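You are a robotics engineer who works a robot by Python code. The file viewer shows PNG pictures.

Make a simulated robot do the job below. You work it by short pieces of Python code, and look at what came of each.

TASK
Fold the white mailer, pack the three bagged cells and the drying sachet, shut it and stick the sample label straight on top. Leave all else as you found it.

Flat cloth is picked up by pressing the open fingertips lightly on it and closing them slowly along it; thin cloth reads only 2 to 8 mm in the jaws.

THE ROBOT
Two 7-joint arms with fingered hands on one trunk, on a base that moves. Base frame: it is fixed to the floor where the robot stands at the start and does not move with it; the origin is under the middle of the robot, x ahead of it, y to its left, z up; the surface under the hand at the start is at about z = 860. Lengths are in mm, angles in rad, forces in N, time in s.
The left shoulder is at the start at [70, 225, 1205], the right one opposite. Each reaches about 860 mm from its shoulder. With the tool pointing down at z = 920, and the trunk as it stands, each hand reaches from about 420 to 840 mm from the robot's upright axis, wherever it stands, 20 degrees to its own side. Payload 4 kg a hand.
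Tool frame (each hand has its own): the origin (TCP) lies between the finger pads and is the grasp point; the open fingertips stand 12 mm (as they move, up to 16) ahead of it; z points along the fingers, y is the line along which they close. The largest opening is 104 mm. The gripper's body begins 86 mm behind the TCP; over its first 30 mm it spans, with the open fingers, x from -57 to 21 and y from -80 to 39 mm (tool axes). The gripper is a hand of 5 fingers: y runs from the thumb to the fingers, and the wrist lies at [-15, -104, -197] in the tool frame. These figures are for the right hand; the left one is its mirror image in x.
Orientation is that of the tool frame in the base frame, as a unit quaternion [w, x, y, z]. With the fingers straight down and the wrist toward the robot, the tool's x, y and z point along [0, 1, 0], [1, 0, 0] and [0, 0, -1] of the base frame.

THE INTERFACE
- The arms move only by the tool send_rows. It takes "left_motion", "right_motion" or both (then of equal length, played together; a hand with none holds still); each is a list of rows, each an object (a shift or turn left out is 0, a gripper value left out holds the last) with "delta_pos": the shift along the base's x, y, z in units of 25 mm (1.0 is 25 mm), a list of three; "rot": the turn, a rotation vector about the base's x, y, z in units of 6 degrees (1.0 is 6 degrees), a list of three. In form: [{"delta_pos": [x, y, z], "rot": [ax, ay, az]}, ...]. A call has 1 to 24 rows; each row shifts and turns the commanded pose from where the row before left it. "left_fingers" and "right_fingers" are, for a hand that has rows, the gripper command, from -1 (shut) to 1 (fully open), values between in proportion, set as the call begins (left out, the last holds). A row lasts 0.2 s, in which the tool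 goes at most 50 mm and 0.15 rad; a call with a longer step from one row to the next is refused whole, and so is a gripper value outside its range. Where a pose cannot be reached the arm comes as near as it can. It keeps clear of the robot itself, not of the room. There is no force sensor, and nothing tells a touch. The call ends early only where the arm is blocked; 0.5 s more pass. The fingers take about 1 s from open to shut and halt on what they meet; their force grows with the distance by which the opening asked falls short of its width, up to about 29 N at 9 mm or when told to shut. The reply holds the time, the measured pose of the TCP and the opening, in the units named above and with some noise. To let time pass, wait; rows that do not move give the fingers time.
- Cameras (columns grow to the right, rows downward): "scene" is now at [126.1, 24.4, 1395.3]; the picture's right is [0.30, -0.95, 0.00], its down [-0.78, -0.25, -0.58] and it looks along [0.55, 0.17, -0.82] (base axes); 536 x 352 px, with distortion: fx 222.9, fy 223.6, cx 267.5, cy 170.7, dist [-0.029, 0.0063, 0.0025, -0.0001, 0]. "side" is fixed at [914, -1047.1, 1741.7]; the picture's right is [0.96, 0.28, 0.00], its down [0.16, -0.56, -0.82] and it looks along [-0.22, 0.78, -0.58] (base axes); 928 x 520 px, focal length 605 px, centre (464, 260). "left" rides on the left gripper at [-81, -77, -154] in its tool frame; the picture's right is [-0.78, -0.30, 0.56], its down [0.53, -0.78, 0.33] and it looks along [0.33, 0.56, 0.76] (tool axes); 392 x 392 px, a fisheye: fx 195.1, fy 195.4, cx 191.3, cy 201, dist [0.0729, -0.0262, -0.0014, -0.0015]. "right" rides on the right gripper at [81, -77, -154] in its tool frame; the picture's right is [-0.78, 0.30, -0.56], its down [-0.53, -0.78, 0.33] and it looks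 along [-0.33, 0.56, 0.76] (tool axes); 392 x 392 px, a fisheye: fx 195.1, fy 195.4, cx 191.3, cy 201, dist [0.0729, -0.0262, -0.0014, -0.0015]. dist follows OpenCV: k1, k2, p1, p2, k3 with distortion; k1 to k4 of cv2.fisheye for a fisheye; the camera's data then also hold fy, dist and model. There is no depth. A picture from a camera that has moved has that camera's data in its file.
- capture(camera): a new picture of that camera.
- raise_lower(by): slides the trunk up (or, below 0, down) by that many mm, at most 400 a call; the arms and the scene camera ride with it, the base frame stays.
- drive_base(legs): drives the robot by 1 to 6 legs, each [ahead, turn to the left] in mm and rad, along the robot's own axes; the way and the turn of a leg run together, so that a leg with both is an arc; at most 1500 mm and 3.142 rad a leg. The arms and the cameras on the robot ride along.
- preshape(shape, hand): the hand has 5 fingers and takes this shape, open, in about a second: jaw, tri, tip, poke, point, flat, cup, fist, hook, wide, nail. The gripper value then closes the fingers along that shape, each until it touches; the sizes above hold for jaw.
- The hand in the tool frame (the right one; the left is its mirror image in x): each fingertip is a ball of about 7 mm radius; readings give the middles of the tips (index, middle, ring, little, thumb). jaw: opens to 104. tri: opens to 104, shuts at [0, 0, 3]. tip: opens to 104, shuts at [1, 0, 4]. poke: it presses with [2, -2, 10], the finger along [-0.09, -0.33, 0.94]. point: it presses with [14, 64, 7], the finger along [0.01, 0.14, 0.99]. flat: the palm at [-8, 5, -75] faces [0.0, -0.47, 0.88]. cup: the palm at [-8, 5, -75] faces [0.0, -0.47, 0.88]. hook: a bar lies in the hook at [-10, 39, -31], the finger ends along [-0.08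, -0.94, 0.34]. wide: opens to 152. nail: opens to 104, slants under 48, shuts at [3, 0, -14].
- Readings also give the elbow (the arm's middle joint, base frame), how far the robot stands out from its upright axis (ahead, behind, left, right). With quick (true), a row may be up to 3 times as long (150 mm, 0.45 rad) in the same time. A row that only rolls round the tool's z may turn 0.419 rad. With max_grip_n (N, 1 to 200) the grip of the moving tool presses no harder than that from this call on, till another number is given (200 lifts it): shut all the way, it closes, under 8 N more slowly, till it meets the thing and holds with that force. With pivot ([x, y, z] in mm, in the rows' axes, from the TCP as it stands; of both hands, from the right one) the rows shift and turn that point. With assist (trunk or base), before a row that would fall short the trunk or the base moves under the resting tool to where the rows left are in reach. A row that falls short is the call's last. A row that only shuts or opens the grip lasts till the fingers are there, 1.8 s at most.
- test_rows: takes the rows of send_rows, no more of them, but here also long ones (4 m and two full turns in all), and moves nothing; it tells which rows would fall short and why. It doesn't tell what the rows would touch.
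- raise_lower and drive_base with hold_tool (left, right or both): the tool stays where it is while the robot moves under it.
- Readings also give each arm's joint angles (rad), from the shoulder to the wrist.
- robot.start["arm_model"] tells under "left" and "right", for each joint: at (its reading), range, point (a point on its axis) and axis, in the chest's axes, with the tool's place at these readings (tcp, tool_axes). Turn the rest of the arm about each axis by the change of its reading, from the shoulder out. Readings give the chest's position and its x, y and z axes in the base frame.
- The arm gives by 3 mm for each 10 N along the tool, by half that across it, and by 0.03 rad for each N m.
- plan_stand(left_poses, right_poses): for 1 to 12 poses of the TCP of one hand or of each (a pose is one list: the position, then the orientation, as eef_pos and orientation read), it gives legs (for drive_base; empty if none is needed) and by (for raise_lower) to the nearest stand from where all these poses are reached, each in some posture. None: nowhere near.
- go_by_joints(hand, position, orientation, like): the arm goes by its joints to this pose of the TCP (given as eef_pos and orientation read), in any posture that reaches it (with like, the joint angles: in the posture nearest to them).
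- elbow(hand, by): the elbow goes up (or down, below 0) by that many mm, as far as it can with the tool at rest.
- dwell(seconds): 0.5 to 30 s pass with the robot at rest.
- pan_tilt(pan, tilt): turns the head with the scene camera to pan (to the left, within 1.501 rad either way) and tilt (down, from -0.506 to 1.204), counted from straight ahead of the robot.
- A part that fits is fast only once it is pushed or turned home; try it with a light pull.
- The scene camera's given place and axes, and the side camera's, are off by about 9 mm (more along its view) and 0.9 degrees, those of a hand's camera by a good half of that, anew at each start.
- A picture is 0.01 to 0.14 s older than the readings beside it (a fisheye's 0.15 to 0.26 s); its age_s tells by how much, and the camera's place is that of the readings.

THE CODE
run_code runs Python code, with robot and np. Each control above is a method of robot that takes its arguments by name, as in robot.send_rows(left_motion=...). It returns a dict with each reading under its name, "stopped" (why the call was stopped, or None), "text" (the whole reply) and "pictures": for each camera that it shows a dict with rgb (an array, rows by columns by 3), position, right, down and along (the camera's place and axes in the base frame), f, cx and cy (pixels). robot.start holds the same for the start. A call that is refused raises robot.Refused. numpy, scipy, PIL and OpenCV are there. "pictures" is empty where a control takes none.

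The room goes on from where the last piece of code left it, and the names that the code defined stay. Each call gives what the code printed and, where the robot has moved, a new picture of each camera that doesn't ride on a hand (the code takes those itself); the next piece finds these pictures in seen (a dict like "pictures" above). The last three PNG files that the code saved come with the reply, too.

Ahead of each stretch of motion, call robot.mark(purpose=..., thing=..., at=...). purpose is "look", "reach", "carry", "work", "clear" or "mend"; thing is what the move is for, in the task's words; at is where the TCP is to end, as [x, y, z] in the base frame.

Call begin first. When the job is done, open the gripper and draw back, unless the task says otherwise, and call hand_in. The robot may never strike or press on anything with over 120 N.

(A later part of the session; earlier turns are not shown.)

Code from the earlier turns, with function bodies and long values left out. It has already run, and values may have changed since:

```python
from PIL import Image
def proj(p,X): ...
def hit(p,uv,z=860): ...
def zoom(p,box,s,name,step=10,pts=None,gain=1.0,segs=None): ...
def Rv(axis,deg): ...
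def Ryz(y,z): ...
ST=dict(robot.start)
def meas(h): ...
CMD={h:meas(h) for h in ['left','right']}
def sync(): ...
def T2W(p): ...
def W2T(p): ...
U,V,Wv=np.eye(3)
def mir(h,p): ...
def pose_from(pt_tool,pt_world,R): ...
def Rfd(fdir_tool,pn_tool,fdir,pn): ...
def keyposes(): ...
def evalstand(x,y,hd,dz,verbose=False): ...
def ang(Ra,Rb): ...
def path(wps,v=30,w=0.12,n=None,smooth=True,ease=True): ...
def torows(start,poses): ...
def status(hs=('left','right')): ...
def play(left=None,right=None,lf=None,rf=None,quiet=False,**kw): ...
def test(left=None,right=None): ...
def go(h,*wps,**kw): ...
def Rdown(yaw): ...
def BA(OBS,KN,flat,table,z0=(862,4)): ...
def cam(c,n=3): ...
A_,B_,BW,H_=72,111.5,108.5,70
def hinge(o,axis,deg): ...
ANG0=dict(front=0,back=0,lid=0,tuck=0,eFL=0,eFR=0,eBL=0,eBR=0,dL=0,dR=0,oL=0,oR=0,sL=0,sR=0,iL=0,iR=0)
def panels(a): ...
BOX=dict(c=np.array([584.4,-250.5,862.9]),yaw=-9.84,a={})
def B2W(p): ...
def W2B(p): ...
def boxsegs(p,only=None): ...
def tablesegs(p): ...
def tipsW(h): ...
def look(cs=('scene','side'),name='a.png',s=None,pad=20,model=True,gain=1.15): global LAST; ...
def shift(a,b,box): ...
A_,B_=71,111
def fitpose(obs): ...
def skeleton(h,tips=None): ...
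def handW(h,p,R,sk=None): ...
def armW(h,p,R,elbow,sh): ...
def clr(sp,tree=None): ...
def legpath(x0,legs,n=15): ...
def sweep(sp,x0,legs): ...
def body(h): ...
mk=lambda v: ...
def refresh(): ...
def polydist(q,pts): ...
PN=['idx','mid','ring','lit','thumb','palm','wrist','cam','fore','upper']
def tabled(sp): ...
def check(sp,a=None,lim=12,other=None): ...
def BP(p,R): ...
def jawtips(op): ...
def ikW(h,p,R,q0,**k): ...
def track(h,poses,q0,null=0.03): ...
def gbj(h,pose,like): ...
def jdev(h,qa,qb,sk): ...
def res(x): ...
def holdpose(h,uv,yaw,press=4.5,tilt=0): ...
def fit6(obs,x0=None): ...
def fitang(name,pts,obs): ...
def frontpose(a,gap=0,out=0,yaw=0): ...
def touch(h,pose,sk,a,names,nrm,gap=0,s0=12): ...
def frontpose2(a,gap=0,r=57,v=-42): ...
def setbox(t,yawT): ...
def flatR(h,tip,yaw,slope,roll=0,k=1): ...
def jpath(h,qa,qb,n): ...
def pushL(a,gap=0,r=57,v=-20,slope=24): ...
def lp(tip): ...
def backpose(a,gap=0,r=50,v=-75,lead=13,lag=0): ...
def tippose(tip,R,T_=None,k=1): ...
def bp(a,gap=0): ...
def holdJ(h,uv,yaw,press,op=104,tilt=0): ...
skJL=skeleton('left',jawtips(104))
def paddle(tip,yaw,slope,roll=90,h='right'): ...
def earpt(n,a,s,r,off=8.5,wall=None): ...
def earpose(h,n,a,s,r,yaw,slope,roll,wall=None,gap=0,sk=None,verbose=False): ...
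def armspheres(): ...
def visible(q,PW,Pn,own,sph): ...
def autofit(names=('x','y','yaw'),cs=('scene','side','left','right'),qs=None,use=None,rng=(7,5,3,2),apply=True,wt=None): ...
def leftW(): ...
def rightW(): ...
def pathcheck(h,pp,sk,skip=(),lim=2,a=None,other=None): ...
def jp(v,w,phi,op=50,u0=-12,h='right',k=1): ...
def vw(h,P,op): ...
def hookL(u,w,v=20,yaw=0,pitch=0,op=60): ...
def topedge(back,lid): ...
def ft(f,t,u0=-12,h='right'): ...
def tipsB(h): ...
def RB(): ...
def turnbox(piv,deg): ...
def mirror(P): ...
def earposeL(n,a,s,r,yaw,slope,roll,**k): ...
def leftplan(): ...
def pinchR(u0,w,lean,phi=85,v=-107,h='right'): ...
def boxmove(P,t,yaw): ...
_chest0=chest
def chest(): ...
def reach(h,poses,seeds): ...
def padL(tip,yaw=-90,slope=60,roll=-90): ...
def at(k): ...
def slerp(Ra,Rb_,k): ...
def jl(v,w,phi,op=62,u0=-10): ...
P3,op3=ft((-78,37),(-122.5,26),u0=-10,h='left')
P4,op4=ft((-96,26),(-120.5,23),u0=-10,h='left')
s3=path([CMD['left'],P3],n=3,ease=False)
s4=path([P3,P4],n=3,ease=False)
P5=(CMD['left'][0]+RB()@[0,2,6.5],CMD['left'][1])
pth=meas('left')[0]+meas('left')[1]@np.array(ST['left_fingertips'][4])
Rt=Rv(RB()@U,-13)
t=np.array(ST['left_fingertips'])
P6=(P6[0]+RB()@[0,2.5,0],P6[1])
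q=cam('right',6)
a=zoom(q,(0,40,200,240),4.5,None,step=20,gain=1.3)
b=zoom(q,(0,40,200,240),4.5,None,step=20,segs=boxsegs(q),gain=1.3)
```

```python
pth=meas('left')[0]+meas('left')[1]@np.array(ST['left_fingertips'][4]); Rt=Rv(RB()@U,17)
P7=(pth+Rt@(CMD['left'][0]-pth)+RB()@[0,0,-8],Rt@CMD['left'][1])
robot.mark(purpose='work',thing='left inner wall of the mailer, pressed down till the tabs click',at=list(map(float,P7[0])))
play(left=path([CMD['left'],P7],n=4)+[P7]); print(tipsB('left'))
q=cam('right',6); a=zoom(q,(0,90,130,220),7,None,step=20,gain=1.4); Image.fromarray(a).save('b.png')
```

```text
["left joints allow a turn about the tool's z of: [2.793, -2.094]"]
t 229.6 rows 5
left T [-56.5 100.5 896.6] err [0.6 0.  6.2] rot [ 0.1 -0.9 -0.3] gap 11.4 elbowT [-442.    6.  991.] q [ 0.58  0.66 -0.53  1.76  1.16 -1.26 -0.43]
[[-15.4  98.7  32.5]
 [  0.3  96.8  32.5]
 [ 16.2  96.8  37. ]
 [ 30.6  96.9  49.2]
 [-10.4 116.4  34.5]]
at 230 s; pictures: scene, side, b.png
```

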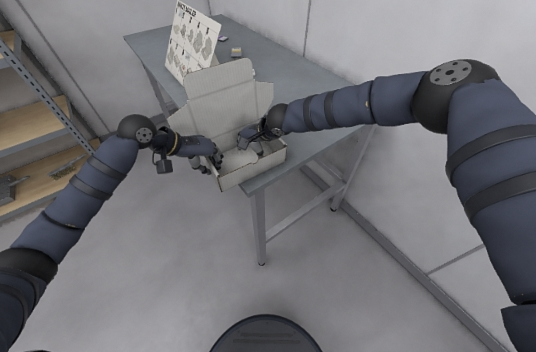

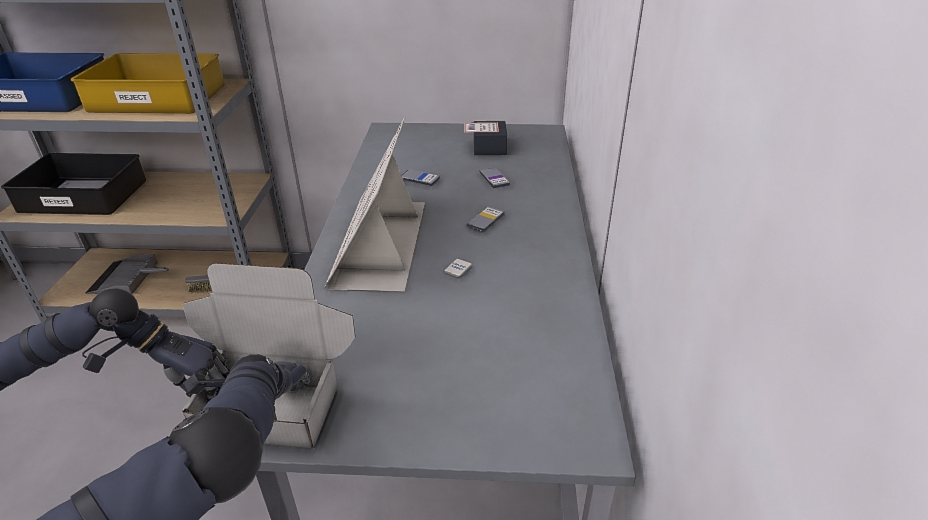

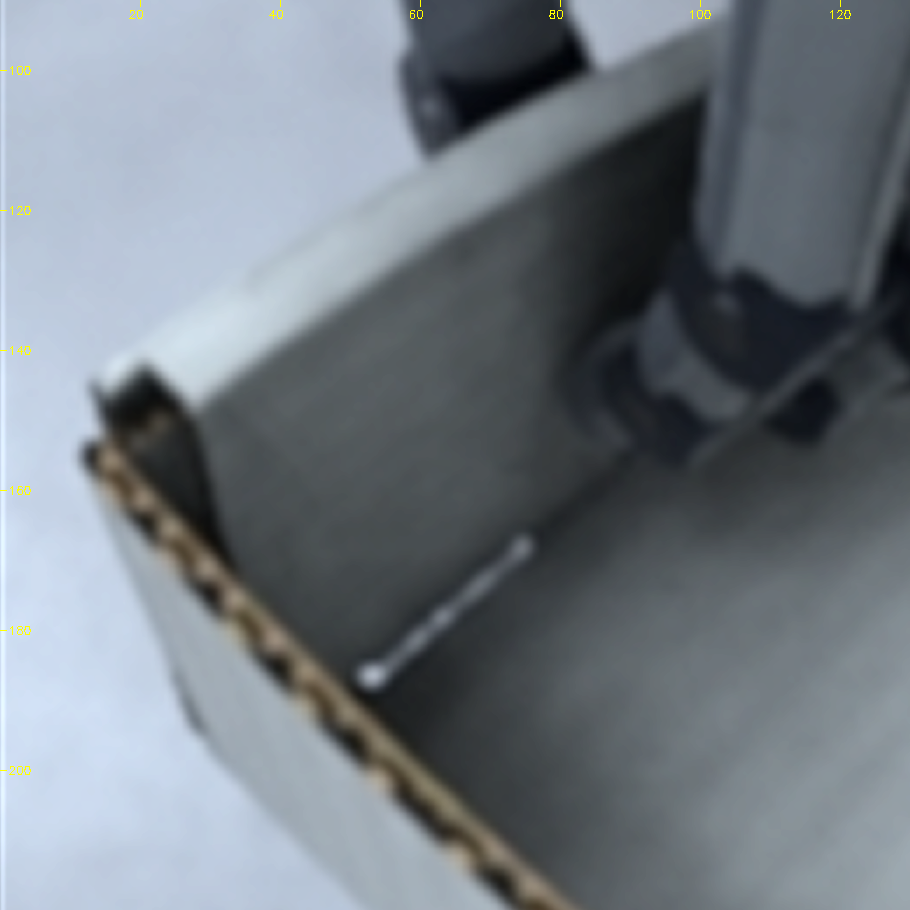

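```python
q=cam('side',8); QS=q
a=zoom(q,(395,110,525,200),9,None,step=10); b=zoom(q,(430,195,520,285),9,None,step=10)
Image.fromarray(np.hstack([a,b])).save('a.png')
```

```text
at 230 s; pictures: a.png
```

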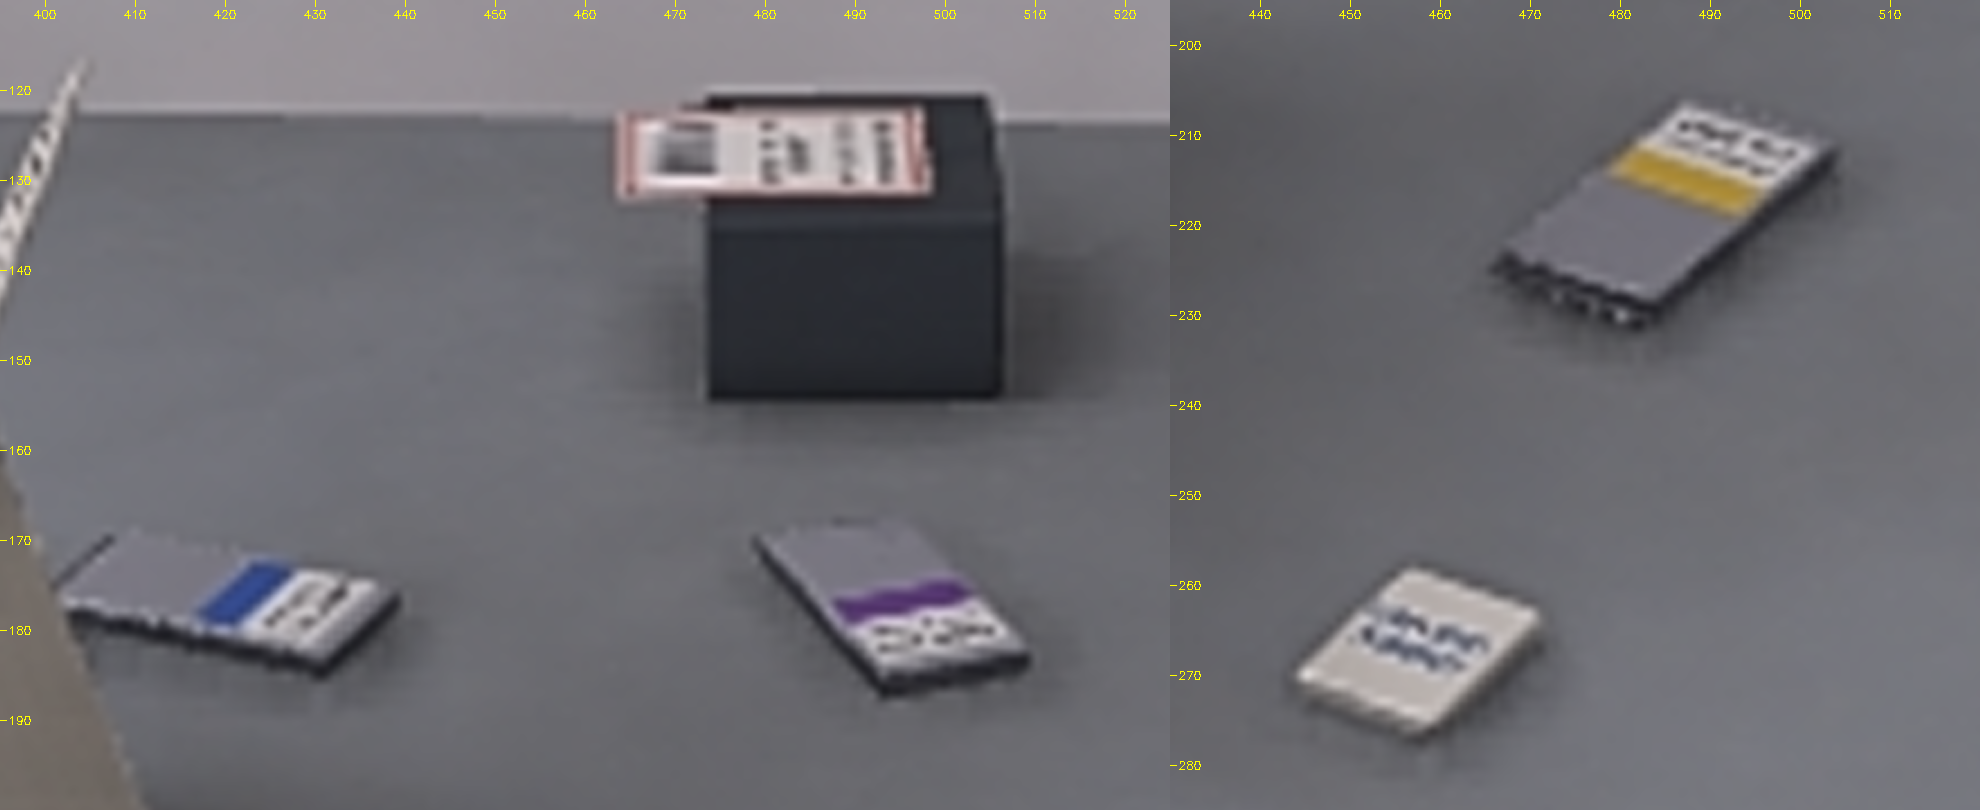

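```python
def rect(q,uvs,z):
    P=np.array([W2T(hit(q,uv,z))[:2] for uv in uvs]); c=P.mean(0); a=(P[1]-P[0]+P[2]-P[3])/2; b=(P[3]-P[0]+P[2]-P[1])/2
    return c.round(1),round(np.linalg.norm(a),1),round(np.linalg.norm(b),1),round(np.degrees(np.arctan2(a[1],a[0])),1),round(np.degrees(np.arctan2(b[1],b[0])),1)
IT={'yellow':rect(QS,[(466.5,222.8),(487,206),(503.5,211),(483.5,228.3)],870),
'purple':rect(QS,[(479,169),(493.5,185),(509,182),(495,166.8)],870),
'blue':rect(QS,[(400,176),(430.7,182.7),(439,175.3),(409,168.3)],870),
'sachet':rect(QS,[(444,270),(456.5,258),(471.5,262.7),(459,275.3)],868)}
for k,v in IT.items(): print(k,v)
for uv in ((473.5,154.5),(506.5,154.5)): print(W2T(hit(QS,uv,860)).round(1))
b0=hit(QS,(473.5,154.5),860)
for h_ in (70,80,90): print(h_,proj(QS,b0+[0,0,h_]).round(1))
for z in (935,945): print(z,rect(QS,[(463.7,132.3),(498.7,131.7),(498,121.8),(463.5,122.3)],z))
print(W2T([378,832,911]))
```

```text
yellow (array([443.8, 805.2]), np.float64(107.1), np.float64(54.0), np.float64(59.9), np.float64(-29.2))
purple (array([ 464.4, 1052.3]), np.float64(112.5), np.float64(52.1), np.float64(-66.1), np.float64(21.0))
blue (array([ 232.8, 1045.7]), np.float64(108.9), np.float64(55.5), np.float64(-23.3), np.float64(67.5))
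sachet (array([382. , 571.5]), np.float64(59.5), np.float64(43.0), np.float64(62.3), np.float64(-27.1))
[ 393.7 1220.8  860. ]
[ 504.  1223.8  860. ]
70 [473.4 134.9]
80 [473.4 132.1]
90 [473.4 129.2]
935 (array([ 416.8, 1275.3]), np.float64(116.3), np.float64(83.3), np.float64(3.6), np.float64(92.8))
945 (array([ 417.5, 1251.7]), np.float64(114.9), np.float64(82.3), np.float64(3.6), np.float64(92.8))
[ 360.42  1329.221  911.   ]
at 230 s; pictures: none, as the robot has not moved
```

```python
STAND=None
def chest():
    if STAND is None: return _chest0()
    t1,t2,hd,z=STAND; p=T2W([t1,t2,0]); p[2]=z; return p,Rv(Wv,hd+12.57)
def Tpose(t,z,yawT,pitch=0):
    p=T2W([t[0],t[1],0]); p[2]=z; return p,Rv(Wv,yawT+12.57)@Rv(V,-pitch+1e-9)@Ryz(U,-Wv)
def armclr(h,P,pts):
    ch,Rb=chest(); sh=ch+Rb@[70,225 if h=='left' else -225,0]
    return clr(armW(h,P[0],P[1],pts[3],sh))[0]
def scan(h,P,sk):
    out=[]
    for q3 in (-2.3,-1.9,-1.5,-1.1,-0.7,-0.3):
        best=None
        for s in ([1.3,0.6,q3,1.3,1.5,-0.8,0],[0.5,1.2,q3,1.3,1.5,-0.8,-1.2],[1.3,0.3,q3,1.3,1.5,-0.8,1.2]):
            q,ep,er,pts=ikW(h,*P,s,it=30,null=0.0)
            if ep<1 and er<0.01: best=(q,pts); break
        if best: out.append((round(W2T(best[1][3])[2]),armclr(h,P,best[1])))
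    return sorted(out)
KEY={'yellow':Tpose((444,805),872,-30),'purple':Tpose((464,1052),872,22),'blue':Tpose((233,1046),872,50),'box':Tpose((165,165),885,-45),'label':Tpose((372,1284),932,2,80)}
for STAND in ((-215,560,-42,1405),(-215,560,-25,1405),(-215,560,-25,1330),(-200,600,-30,1380)):
    print(STAND)
    for k,P in KEY.items(): print('  ',k,clr(handW('left',*P,skJL))[0],scan('left',P,skJL))
STAND=None
```

```text
(-215, 560, -42, 1405)
   yellow 114.7 [(1176, -31.9), (1317, 36.3), (1322, 40.2), (1331, 46.7), (1353, 63.5), (1360, 69.4)]
   purple 160.0 [(1174, -4.1), (1286, 56.8), (1300, 61.8), (1300, 61.8), (1300, 61.8), (1309, 65.3)]
   blue 38.5 [(1132, 40.4), (1369, 36.6), (1369, 36.7)]
   box 201.0 [(1125, 39.9), (1146, 20.2), (1169, 10.0), (1195, 14.8), (1224, 30.0), (1251, 52.9)]
   label 268.2 []
(-215, 560, -25, 1405)
   yellow 114.7 [(1203, -27.3), (1256, 2.1), (1286, 18.7), (1324, 42.0), (1326, 43.8), (1328, 45.5)]
   purple 160.0 [(1192, 33.9), (1288, 67.8), (1296, 69.0), (1306, 69.9), (1306, 69.9), (1306, 69.9)]
   blue 38.5 [(1131, 40.5), (1369, 40.5), (1369, 40.5), (1370, 40.5), (1371, 40.5), (1372, 40.5)]
   box 201.0 [(1160, 85.3), (1172, 76.5), (1187, 71.2), (1204, 69.3), (1223, 71.1), (1242, 77.0)]
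   label 268.2 []
(-215, 560, -25, 1330)
   yellow 114.7 [(1175, -11.0), (1229, 1.1), (1253, 9.7), (1270, 16.4), (1285, 23.1), (1298, 29.3)]
   purple 160.0 [(1136, 53.2), (1261, 79.0), (1270, 79.8), (1279, 80.3), (1288, 80.7), (1295, 81.0)]
   blue 38.5 [(1070, 40.5), (1333, 40.5), (1348, 40.5), (1355, 40.5), (1359, 40.5), (1360, 40.5)]
   box 201.0 [(1096, 39.0), (1115, 27.2), (1138, 20.4), (1163, 19.6), (1190, 28.1), (1216, 39.4)]
   label 268.2 []
(-200, 600, -30, 1380)
   yellow 114.7 [(1207, 0.2), (1271, 25.7), (1289, 34.0), (1299, 39.1), (1303, 40.9), (1304, 41.7)]
   purple 160.0 [(1153, 58.0), (1316, 99.7), (1317, 99.8), (1319, 100.0), (1323, 100.2), (1324, 100.3)]
   blue 38.5 [(1117, 40.5), (1370, 40.5), (1370, 40.5), (1371, 40.5), (1371, 40.5), (1371, 40.5)]
   box 201.0 [(1149, 66.6), (1162, 59.1), (1177, 54.9), (1195, 54.1), (1215, 56.5), (1235, 65.1)]
   label 268.2 []
at 230 s; pictures: none, as the robot has not moved
```

```python
import inspect
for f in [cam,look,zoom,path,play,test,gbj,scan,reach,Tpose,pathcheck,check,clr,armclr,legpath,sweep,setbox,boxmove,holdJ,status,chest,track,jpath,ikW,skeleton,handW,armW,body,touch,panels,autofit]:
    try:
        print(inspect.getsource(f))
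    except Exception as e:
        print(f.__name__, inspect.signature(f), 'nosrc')
print(BOX)
status()
```

```text
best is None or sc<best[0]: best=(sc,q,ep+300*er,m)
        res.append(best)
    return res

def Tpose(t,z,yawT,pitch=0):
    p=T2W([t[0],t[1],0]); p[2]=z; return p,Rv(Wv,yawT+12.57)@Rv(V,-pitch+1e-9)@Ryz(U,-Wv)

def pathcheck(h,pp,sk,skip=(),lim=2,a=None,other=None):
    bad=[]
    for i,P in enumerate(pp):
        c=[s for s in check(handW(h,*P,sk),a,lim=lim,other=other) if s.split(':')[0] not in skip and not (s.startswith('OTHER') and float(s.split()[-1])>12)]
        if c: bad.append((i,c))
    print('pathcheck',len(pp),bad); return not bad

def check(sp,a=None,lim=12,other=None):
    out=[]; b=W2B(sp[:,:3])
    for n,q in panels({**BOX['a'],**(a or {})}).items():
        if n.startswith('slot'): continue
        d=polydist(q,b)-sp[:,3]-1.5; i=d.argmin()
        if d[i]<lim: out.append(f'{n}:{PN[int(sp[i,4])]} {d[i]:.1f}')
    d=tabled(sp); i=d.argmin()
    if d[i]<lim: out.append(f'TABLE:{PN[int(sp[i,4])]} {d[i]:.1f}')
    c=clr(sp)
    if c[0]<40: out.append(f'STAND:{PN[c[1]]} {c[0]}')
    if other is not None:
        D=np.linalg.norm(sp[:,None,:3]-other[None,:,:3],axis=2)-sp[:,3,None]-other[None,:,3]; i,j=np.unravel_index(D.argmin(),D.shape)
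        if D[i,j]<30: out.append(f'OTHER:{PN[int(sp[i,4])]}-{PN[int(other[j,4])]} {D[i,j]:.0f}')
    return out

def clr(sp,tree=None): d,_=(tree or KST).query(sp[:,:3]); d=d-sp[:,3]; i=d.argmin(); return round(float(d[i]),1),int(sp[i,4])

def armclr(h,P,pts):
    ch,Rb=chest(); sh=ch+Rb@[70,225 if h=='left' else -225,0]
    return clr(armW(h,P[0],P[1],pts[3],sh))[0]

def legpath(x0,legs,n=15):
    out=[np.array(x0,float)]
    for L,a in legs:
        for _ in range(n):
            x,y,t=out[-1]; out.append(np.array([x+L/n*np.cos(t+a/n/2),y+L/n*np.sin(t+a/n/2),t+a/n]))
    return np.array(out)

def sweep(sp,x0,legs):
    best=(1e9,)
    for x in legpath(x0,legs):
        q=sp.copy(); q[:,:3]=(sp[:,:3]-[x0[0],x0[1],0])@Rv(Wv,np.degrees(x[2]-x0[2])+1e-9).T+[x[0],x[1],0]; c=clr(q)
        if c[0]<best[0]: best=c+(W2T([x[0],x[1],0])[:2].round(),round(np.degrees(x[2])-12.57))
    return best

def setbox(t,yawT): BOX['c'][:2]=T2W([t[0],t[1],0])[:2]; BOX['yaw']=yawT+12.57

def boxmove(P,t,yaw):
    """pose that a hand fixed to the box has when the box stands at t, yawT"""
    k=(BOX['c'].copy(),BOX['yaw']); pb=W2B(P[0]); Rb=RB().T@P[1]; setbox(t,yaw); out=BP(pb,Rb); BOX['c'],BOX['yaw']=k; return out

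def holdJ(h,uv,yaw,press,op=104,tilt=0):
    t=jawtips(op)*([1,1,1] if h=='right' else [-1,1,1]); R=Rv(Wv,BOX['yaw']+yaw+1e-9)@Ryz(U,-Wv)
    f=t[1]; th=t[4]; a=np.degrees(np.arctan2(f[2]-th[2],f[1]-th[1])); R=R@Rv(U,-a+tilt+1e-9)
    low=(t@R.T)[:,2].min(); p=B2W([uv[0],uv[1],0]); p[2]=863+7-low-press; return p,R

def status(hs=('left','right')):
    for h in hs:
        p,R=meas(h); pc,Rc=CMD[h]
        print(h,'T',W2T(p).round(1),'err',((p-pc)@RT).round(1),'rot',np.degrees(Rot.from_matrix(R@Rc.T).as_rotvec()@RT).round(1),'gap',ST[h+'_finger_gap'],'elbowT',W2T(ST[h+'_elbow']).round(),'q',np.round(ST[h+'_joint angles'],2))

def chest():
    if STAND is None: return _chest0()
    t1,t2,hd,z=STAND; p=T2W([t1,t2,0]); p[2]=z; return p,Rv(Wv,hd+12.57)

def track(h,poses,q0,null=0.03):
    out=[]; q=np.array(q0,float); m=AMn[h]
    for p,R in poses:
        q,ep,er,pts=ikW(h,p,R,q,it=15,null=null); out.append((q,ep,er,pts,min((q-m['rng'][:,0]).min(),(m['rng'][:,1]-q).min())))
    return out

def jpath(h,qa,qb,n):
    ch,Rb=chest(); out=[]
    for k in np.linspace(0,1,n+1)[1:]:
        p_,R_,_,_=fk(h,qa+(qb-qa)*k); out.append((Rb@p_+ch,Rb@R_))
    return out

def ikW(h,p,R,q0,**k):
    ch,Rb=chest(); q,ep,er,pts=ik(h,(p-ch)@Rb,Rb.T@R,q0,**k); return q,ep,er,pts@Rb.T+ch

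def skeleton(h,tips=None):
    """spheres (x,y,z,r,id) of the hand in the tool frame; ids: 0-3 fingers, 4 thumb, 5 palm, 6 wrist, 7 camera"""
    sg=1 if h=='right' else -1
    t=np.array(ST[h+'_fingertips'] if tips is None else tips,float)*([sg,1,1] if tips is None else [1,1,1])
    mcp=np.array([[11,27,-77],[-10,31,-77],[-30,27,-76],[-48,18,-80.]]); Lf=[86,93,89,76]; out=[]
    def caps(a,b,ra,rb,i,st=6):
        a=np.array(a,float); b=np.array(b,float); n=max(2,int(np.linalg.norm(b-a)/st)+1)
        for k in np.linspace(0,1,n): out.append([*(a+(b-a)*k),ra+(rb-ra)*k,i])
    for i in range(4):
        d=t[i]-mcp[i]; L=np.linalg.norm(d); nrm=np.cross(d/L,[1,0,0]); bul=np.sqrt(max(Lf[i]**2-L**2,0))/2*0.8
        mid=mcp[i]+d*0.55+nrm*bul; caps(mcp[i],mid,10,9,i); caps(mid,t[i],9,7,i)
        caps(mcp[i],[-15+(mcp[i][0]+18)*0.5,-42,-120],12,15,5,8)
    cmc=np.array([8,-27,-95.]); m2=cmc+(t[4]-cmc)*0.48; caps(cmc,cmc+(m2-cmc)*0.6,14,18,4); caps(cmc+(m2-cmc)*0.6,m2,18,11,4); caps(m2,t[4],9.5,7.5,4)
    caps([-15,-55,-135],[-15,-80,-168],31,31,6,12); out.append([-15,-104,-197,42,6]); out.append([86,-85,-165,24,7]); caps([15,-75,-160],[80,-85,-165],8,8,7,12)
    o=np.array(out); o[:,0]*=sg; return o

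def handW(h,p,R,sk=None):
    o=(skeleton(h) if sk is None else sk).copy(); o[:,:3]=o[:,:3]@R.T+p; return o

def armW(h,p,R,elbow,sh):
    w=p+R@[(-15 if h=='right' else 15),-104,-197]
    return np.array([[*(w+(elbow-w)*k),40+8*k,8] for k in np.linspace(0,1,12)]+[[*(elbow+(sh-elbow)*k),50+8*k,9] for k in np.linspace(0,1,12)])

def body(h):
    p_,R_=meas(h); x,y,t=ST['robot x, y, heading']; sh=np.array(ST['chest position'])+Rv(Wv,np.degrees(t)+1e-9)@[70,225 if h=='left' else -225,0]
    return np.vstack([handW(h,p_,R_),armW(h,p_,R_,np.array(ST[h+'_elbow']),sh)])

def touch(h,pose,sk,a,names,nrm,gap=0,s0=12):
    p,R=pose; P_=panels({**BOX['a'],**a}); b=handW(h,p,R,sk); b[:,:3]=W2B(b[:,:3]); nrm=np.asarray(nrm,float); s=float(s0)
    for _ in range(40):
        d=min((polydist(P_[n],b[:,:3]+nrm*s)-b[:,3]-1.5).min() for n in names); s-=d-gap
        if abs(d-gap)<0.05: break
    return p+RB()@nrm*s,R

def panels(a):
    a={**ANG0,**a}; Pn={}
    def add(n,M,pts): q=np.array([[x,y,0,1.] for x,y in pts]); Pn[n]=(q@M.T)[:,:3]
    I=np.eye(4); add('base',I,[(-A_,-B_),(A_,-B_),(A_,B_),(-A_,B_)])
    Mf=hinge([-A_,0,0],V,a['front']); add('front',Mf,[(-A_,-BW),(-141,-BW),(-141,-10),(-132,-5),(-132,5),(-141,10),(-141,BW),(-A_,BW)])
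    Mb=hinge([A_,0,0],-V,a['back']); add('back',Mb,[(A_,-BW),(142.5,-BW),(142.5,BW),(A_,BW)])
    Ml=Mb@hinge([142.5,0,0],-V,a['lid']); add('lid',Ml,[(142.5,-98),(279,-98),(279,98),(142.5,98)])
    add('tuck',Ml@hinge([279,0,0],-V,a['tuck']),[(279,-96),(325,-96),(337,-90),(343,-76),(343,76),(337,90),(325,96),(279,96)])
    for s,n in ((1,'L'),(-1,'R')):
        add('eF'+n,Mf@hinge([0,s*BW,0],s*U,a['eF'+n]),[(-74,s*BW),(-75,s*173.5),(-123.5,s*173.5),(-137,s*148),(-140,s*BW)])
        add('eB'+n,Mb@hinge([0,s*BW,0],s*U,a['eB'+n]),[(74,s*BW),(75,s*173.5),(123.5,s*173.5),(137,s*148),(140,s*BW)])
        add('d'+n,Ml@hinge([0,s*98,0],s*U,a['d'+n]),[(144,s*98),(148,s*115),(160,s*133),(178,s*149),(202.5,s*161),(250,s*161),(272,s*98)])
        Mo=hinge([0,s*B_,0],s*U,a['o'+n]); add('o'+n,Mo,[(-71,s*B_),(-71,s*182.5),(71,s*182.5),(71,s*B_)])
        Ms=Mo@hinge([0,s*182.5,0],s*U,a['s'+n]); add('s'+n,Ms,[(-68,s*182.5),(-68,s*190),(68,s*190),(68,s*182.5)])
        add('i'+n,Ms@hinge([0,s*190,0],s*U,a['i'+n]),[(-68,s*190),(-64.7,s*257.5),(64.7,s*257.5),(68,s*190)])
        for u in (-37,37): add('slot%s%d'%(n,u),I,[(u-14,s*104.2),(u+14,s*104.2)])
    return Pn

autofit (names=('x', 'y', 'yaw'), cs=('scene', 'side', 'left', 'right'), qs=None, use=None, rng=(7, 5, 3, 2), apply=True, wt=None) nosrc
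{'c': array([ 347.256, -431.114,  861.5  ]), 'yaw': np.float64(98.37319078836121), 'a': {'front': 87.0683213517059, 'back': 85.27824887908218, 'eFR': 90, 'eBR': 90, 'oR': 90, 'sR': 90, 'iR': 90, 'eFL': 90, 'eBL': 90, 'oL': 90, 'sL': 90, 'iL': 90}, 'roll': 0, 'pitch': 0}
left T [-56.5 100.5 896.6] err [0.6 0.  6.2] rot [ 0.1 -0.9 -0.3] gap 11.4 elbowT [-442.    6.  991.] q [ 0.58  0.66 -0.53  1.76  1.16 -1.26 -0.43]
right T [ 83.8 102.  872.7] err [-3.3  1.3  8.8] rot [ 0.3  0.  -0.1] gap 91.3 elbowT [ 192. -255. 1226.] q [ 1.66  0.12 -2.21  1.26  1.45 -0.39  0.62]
at 230 s; pictures: none, as the robot has not moved
```

```python
from PIL import Image
for c in ['scene','side']:
    q=robot.capture(camera=c)['pictures'][c]
    Image.fromarray(q['rgb']).resize((q['rgb'].shape[1]*2,q['rgb'].shape[0]*2),Image.LANCZOS).save(f'{c}.png')
ims=[robot.capture(camera=c)['pictures'][c]['rgb'] for c in ['left','right']]
Image.fromarray(np.hstack(ims)).resize((1568,784),Image.LANCZOS).save('hands.png')
```

```text
at 230 s; pictures: scene.png, side.png, hands.png
```

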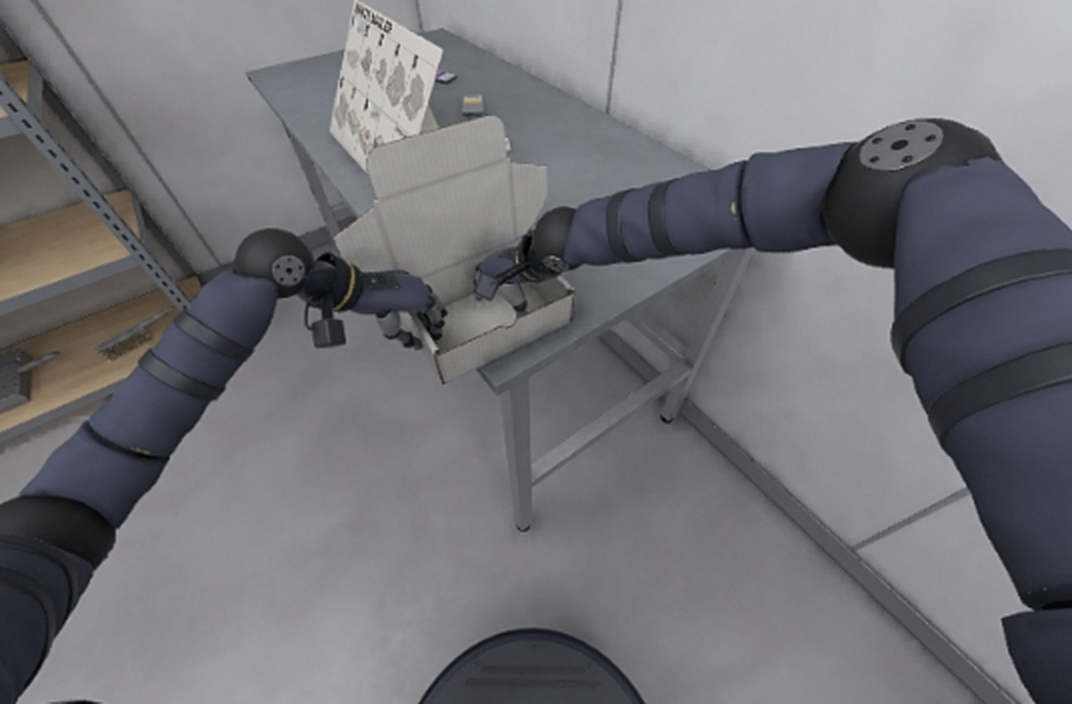

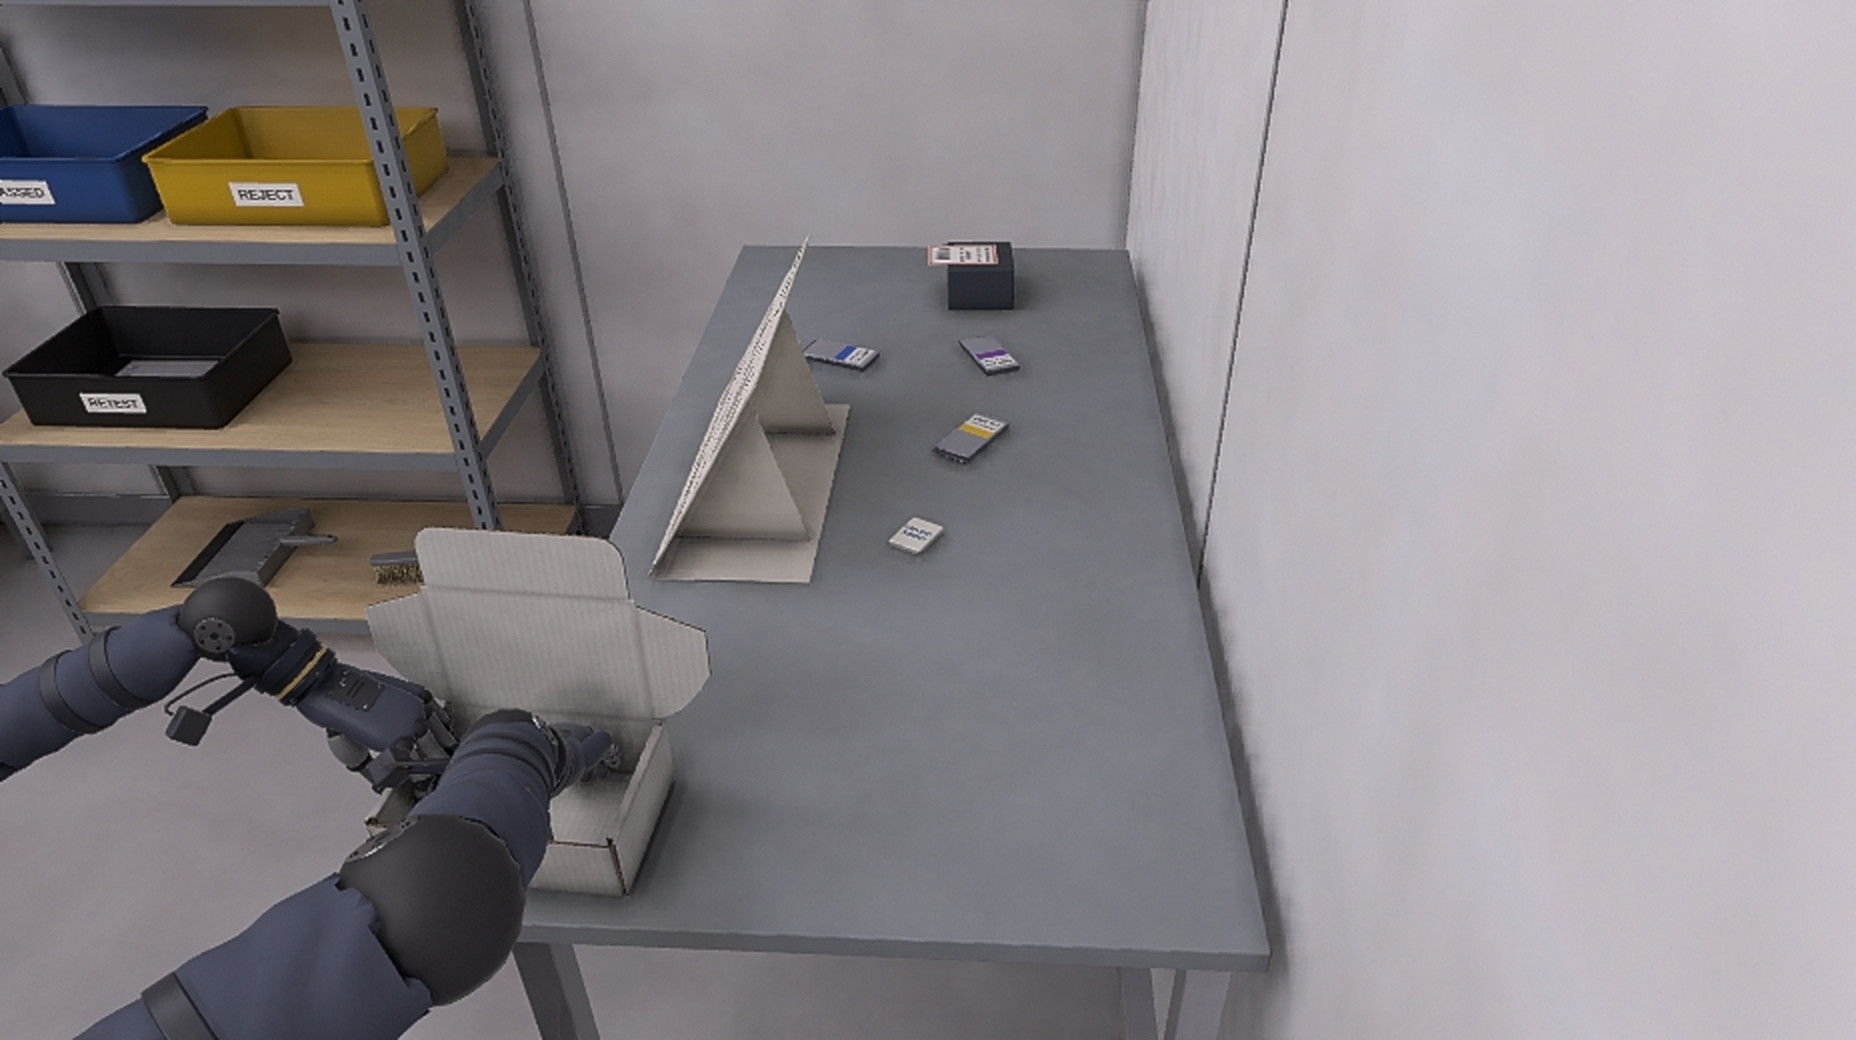

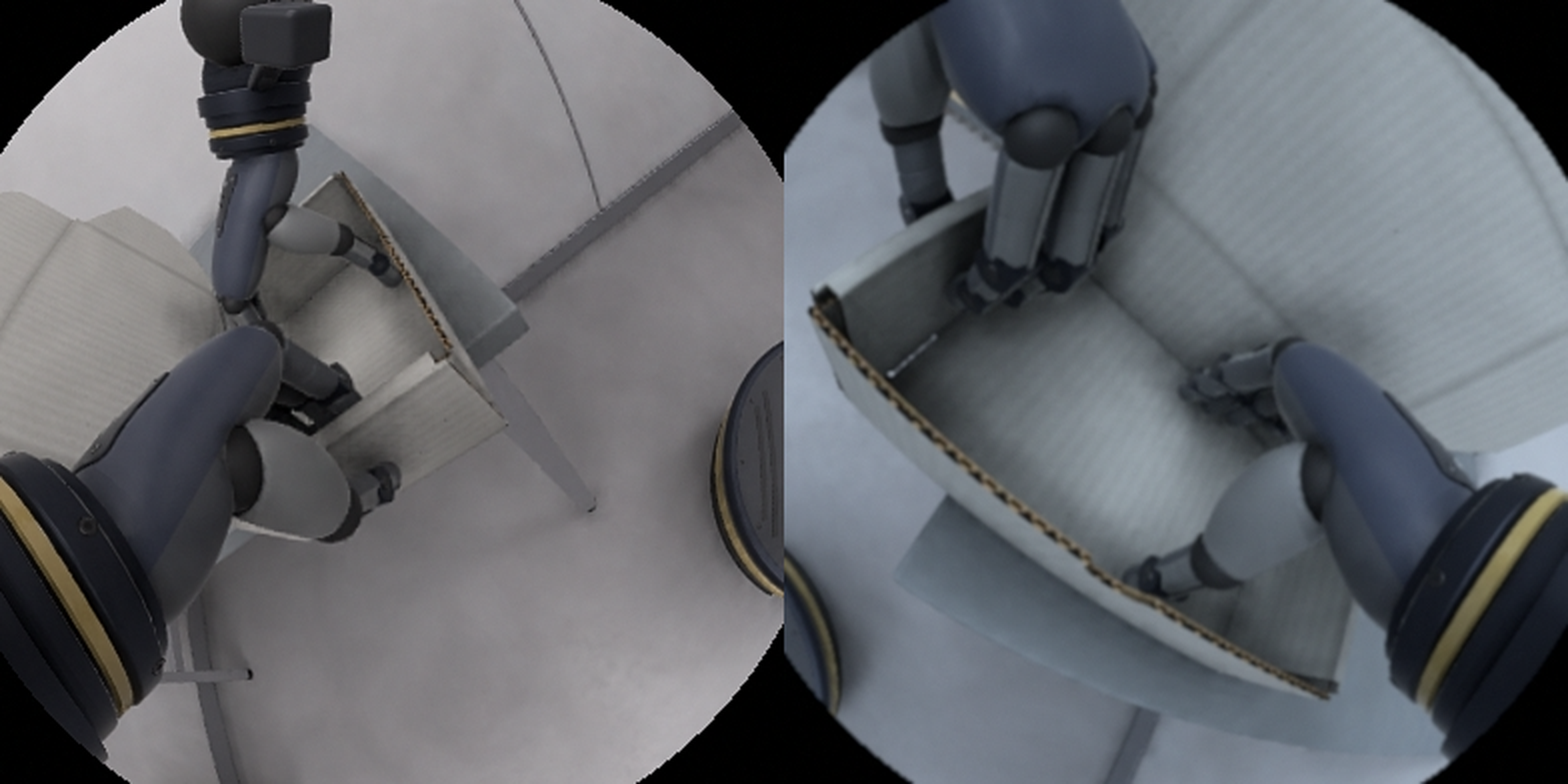

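```python
print(ANG0, A_,B_,BW)
print(PN)
qs={c:cam(c) for c in ('scene','side','left','right')}
print(autofit(names=('back','lid','dL','dR','tuck'),apply=False))
look(('scene','side'),'a.png')
look(('left','right'),'b.png',s=2)
```

```text
{'front': 0, 'back': 0, 'lid': 0, 'tuck': 0, 'eFL': 0, 'eFR': 0, 'eBL': 0, 'eBR': 0, 'dL': 0, 'dR': 0, 'oL': 0, 'oR': 0, 'sL': 0, 'sR': 0, 'iL': 0, 'iR': 0} 71 111 108.5
['idx', 'mid', 'ring', 'lit', 'thumb', 'palm', 'wrist', 'cam', 'fore', 'upper']
n {'scene': 109, 'side': 104, 'left': 86, 'right': 48} med 0.23 T [ 55.5 103.1 861.5] yawT 85.8 {'back': (82.1, 1.2), 'lid': (5.3, 1.7), 'dL': (4.3, 1.4), 'dR': (-1.2, 1.3), 'tuck': (-3.1, 1.6)}
{'scene': {'position': array([ 232.992, -898.053, 1388.961]), 'right': array([ 0.918, -0.396, -0.003]), 'down': array([-0.308, -0.709, -0.634]), 'along': array([ 0.249,  0.583, -0.773]), 'f': 222.9, 'cx': 267.5, 'cy': 170.7, 'fy': 223.6, 'dist': array([-0.029,  0.006,  0.003, -0.   ,  0.   ]), 'model': 'radial', 'age_s': 0.091, 'rgb': array([[[111, 109, 112],
        [115, 112, 115],
        [119, 117, 119],
        ...,
        [193, 194, 200],
        [193, 193, 199],
        [193, 195, 200]],

       [[108, 107, 109],
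        [112, 110, 112],
        [115, 114, 116],
        ...,
        [194, 194, 200],
        [193, 194, 200],
        [193, 194, 200]],

       [[105, 104, 106],
        [110, 108, 110],
        [113, 111, 113],
        ...,
        [192, 192, 199],
        [193, 194, 200],
        [193, 194, 200]],

       ...,

       [[ 33,  35,  44],
        [ 34,  36,  44],
        [ 33,  36,  44],
        ...,
        [ 33,  36,  44],
        [ 34,  36,  45],
        [ 35,  37,  45]],

       [[ 34,  36,  45],
        [ 34,  36,  44],
        [ 33,  36,  43],
        ...,
        [ 33,  35,  43],
        [ 33,  35,  44],
        [ 35,  37,  45]],

       [[ 34,  36,  44],
        [ 33,  36,  44],
        [ 34,  37,  44],
        ...,
        [ 33,  35,  43],
        [ 34,  35,  43],
        [ 35,  36,  44]]], shape=(352, 536, 3), dtype=uint8)}, 'side': {'position': array([  916.491, -1058.984,  1744.901]), 'right': array([ 0.963,  0.27 , -0.013]), 'down': array([ 0.146, -0.56 , -0.815]), 'along': array([-0.228,  0.783, -0.579]), 'f': 605.1, 'cx': 464.0, 'cy': 260.0, 'age_s': 0.105, 'rgb': array([[[110, 111, 115],
        [109, 111, 115],
        [109, 111, 115],
        ...,
        [201, 194, 202],
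        [201, 195, 203],
        [202, 194, 202]],

       [[111, 111, 116],
        [112, 113, 117],
        [111, 111, 116],
        ...,
        [202, 195, 203],
        [202, 195, 203],
        [202, 196, 203]],

       [[ 66,  64,  69],
        [ 99,  97, 102],
        [ 98,  96, 102],
        ...,
        [200, 195, 202],
        [203, 196, 203],
        [202, 195, 202]],

       ...,

       [[142, 136, 141],
        [142, 136, 141],
        [142, 136, 141],
        ...,
        [198, 192, 199],
        [199, 192, 200],
        [198, 191, 199]],

       [[142, 136, 142],
        [142, 136, 142],
        [142, 136, 141],
        ...,
        [198, 192, 199],
        [198, 191, 199],
        [197, 191, 198]],

       [[144, 139, 144],
        [142, 136, 142],
        [143, 137, 142],
        ...,
        [197, 190, 198],
        [198, 191, 199],
        [198, 192, 200]]], shape=(520, 928, 3), dtype=uint8)}, 'left': {'position': array([ 160.422, -551.35 , 1044.943]), 'right': array([-0.141, -0.805, -0.576]), 'down': array([-0.826,  0.416, -0.38 ]), 'along': array([ 0.545,  0.422, -0.724]), 'f': 195.1, 'cx': 191.3, 'cy': 201.0, 'fy': 195.4, 'dist': array([ 0.073, -0.026, -0.001, -0.002]), 'model': 'fisheye', 'age_s': 0.229, 'rgb': array([[[0, 0, 0],
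        [0, 1, 1],
        [0, 0, 0],
        ...,
        [0, 1, 1],
        [0, 0, 0],
        [1, 0, 0]],

       [[0, 0, 0],
        [0, 0, 0],
        [0, 0, 0],
        ...,
        [0, 0, 0],
        [0, 0, 0],
        [1, 0, 1]],

       [[1, 0, 0],
        [0, 0, 0],
        [0, 0, 0],
        ...,
        [0, 0, 0],
        [0, 0, 0],
        [0, 0, 0]],

       ...,

       [[0, 0, 0],
        [1, 1, 1],
        [1, 1, 1],
        ...,
        [0, 1, 0],
        [0, 0, 0],
        [0, 0, 0]],

       [[0, 0, 0],
        [0, 1, 0],
        [0, 0, 0],
        ...,
        [0, 0, 0],
        [0, 0, 1],
        [0, 0, 1]],

       [[0, 1, 0],
        [0, 1, 0],
        [0, 0, 0],
        ...,
        [0, 0, 0],
        [0, 0, 1],
        [0, 0, 1]]], shape=(392, 392, 3), dtype=uint8)}, 'right': {'position': array([ 317.09 , -535.922, 1030.925]), 'right': array([0.638, 0.518, 0.57 ]), 'down': array([ 0.757, -0.556, -0.343]), 'along': array([ 0.139,  0.651, -0.747]), 'f': 195.1, 'cx': 191.3, 'cy': 201.0, 'fy': 195.4, 'dist': array([ 0.073, -0.026, -0.001, -0.002]), 'model': 'fisheye', 'age_s': 0.227, 'rgb': array([[[0, 0, 0],
        [0, 0, 1],
        [0, 0, 0],
        ...,
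        [1, 1, 1],
        [0, 0, 0],
        [1, 0, 0]],

       [[0, 0, 1],
        [0, 0, 0],
        [0, 0, 0],
        ...,
        [0, 0, 0],
        [1, 1, 0],
        [0, 0, 0]],

       [[0, 1, 0],
        [0, 0, 0],
        [0, 0, 0],
        ...,
        [0, 0, 0],
        [1, 0, 0],
        [0, 0, 0]],

       ...,

       [[1, 1, 1],
        [0, 0, 0],
        [0, 0, 1],
        ...,
        [0, 0, 0],
        [0, 0, 0],
        [0, 0, 0]],

       [[1, 1, 1],
        [0, 0, 0],
        [0, 1, 1],
        ...,
        [0, 0, 0],
        [0, 0, 0],
        [0, 0, 0]],

       [[0, 1, 1],
        [0, 0, 1],
        [0, 0, 0],
        ...,
        [1, 1, 1],
        [0, 0, 0],
        [0, 0, 0]]], shape=(392, 392, 3), dtype=uint8)}}
scene box (145, 36, 305, 211) scale 4.571
side box (162, 243, 375, 469) scale 3.54
left box (0, 0, 392, 392) scale 2
right box (0, 0, 392, 392) scale 2
at 230 s; pictures: a.png, b.png
```

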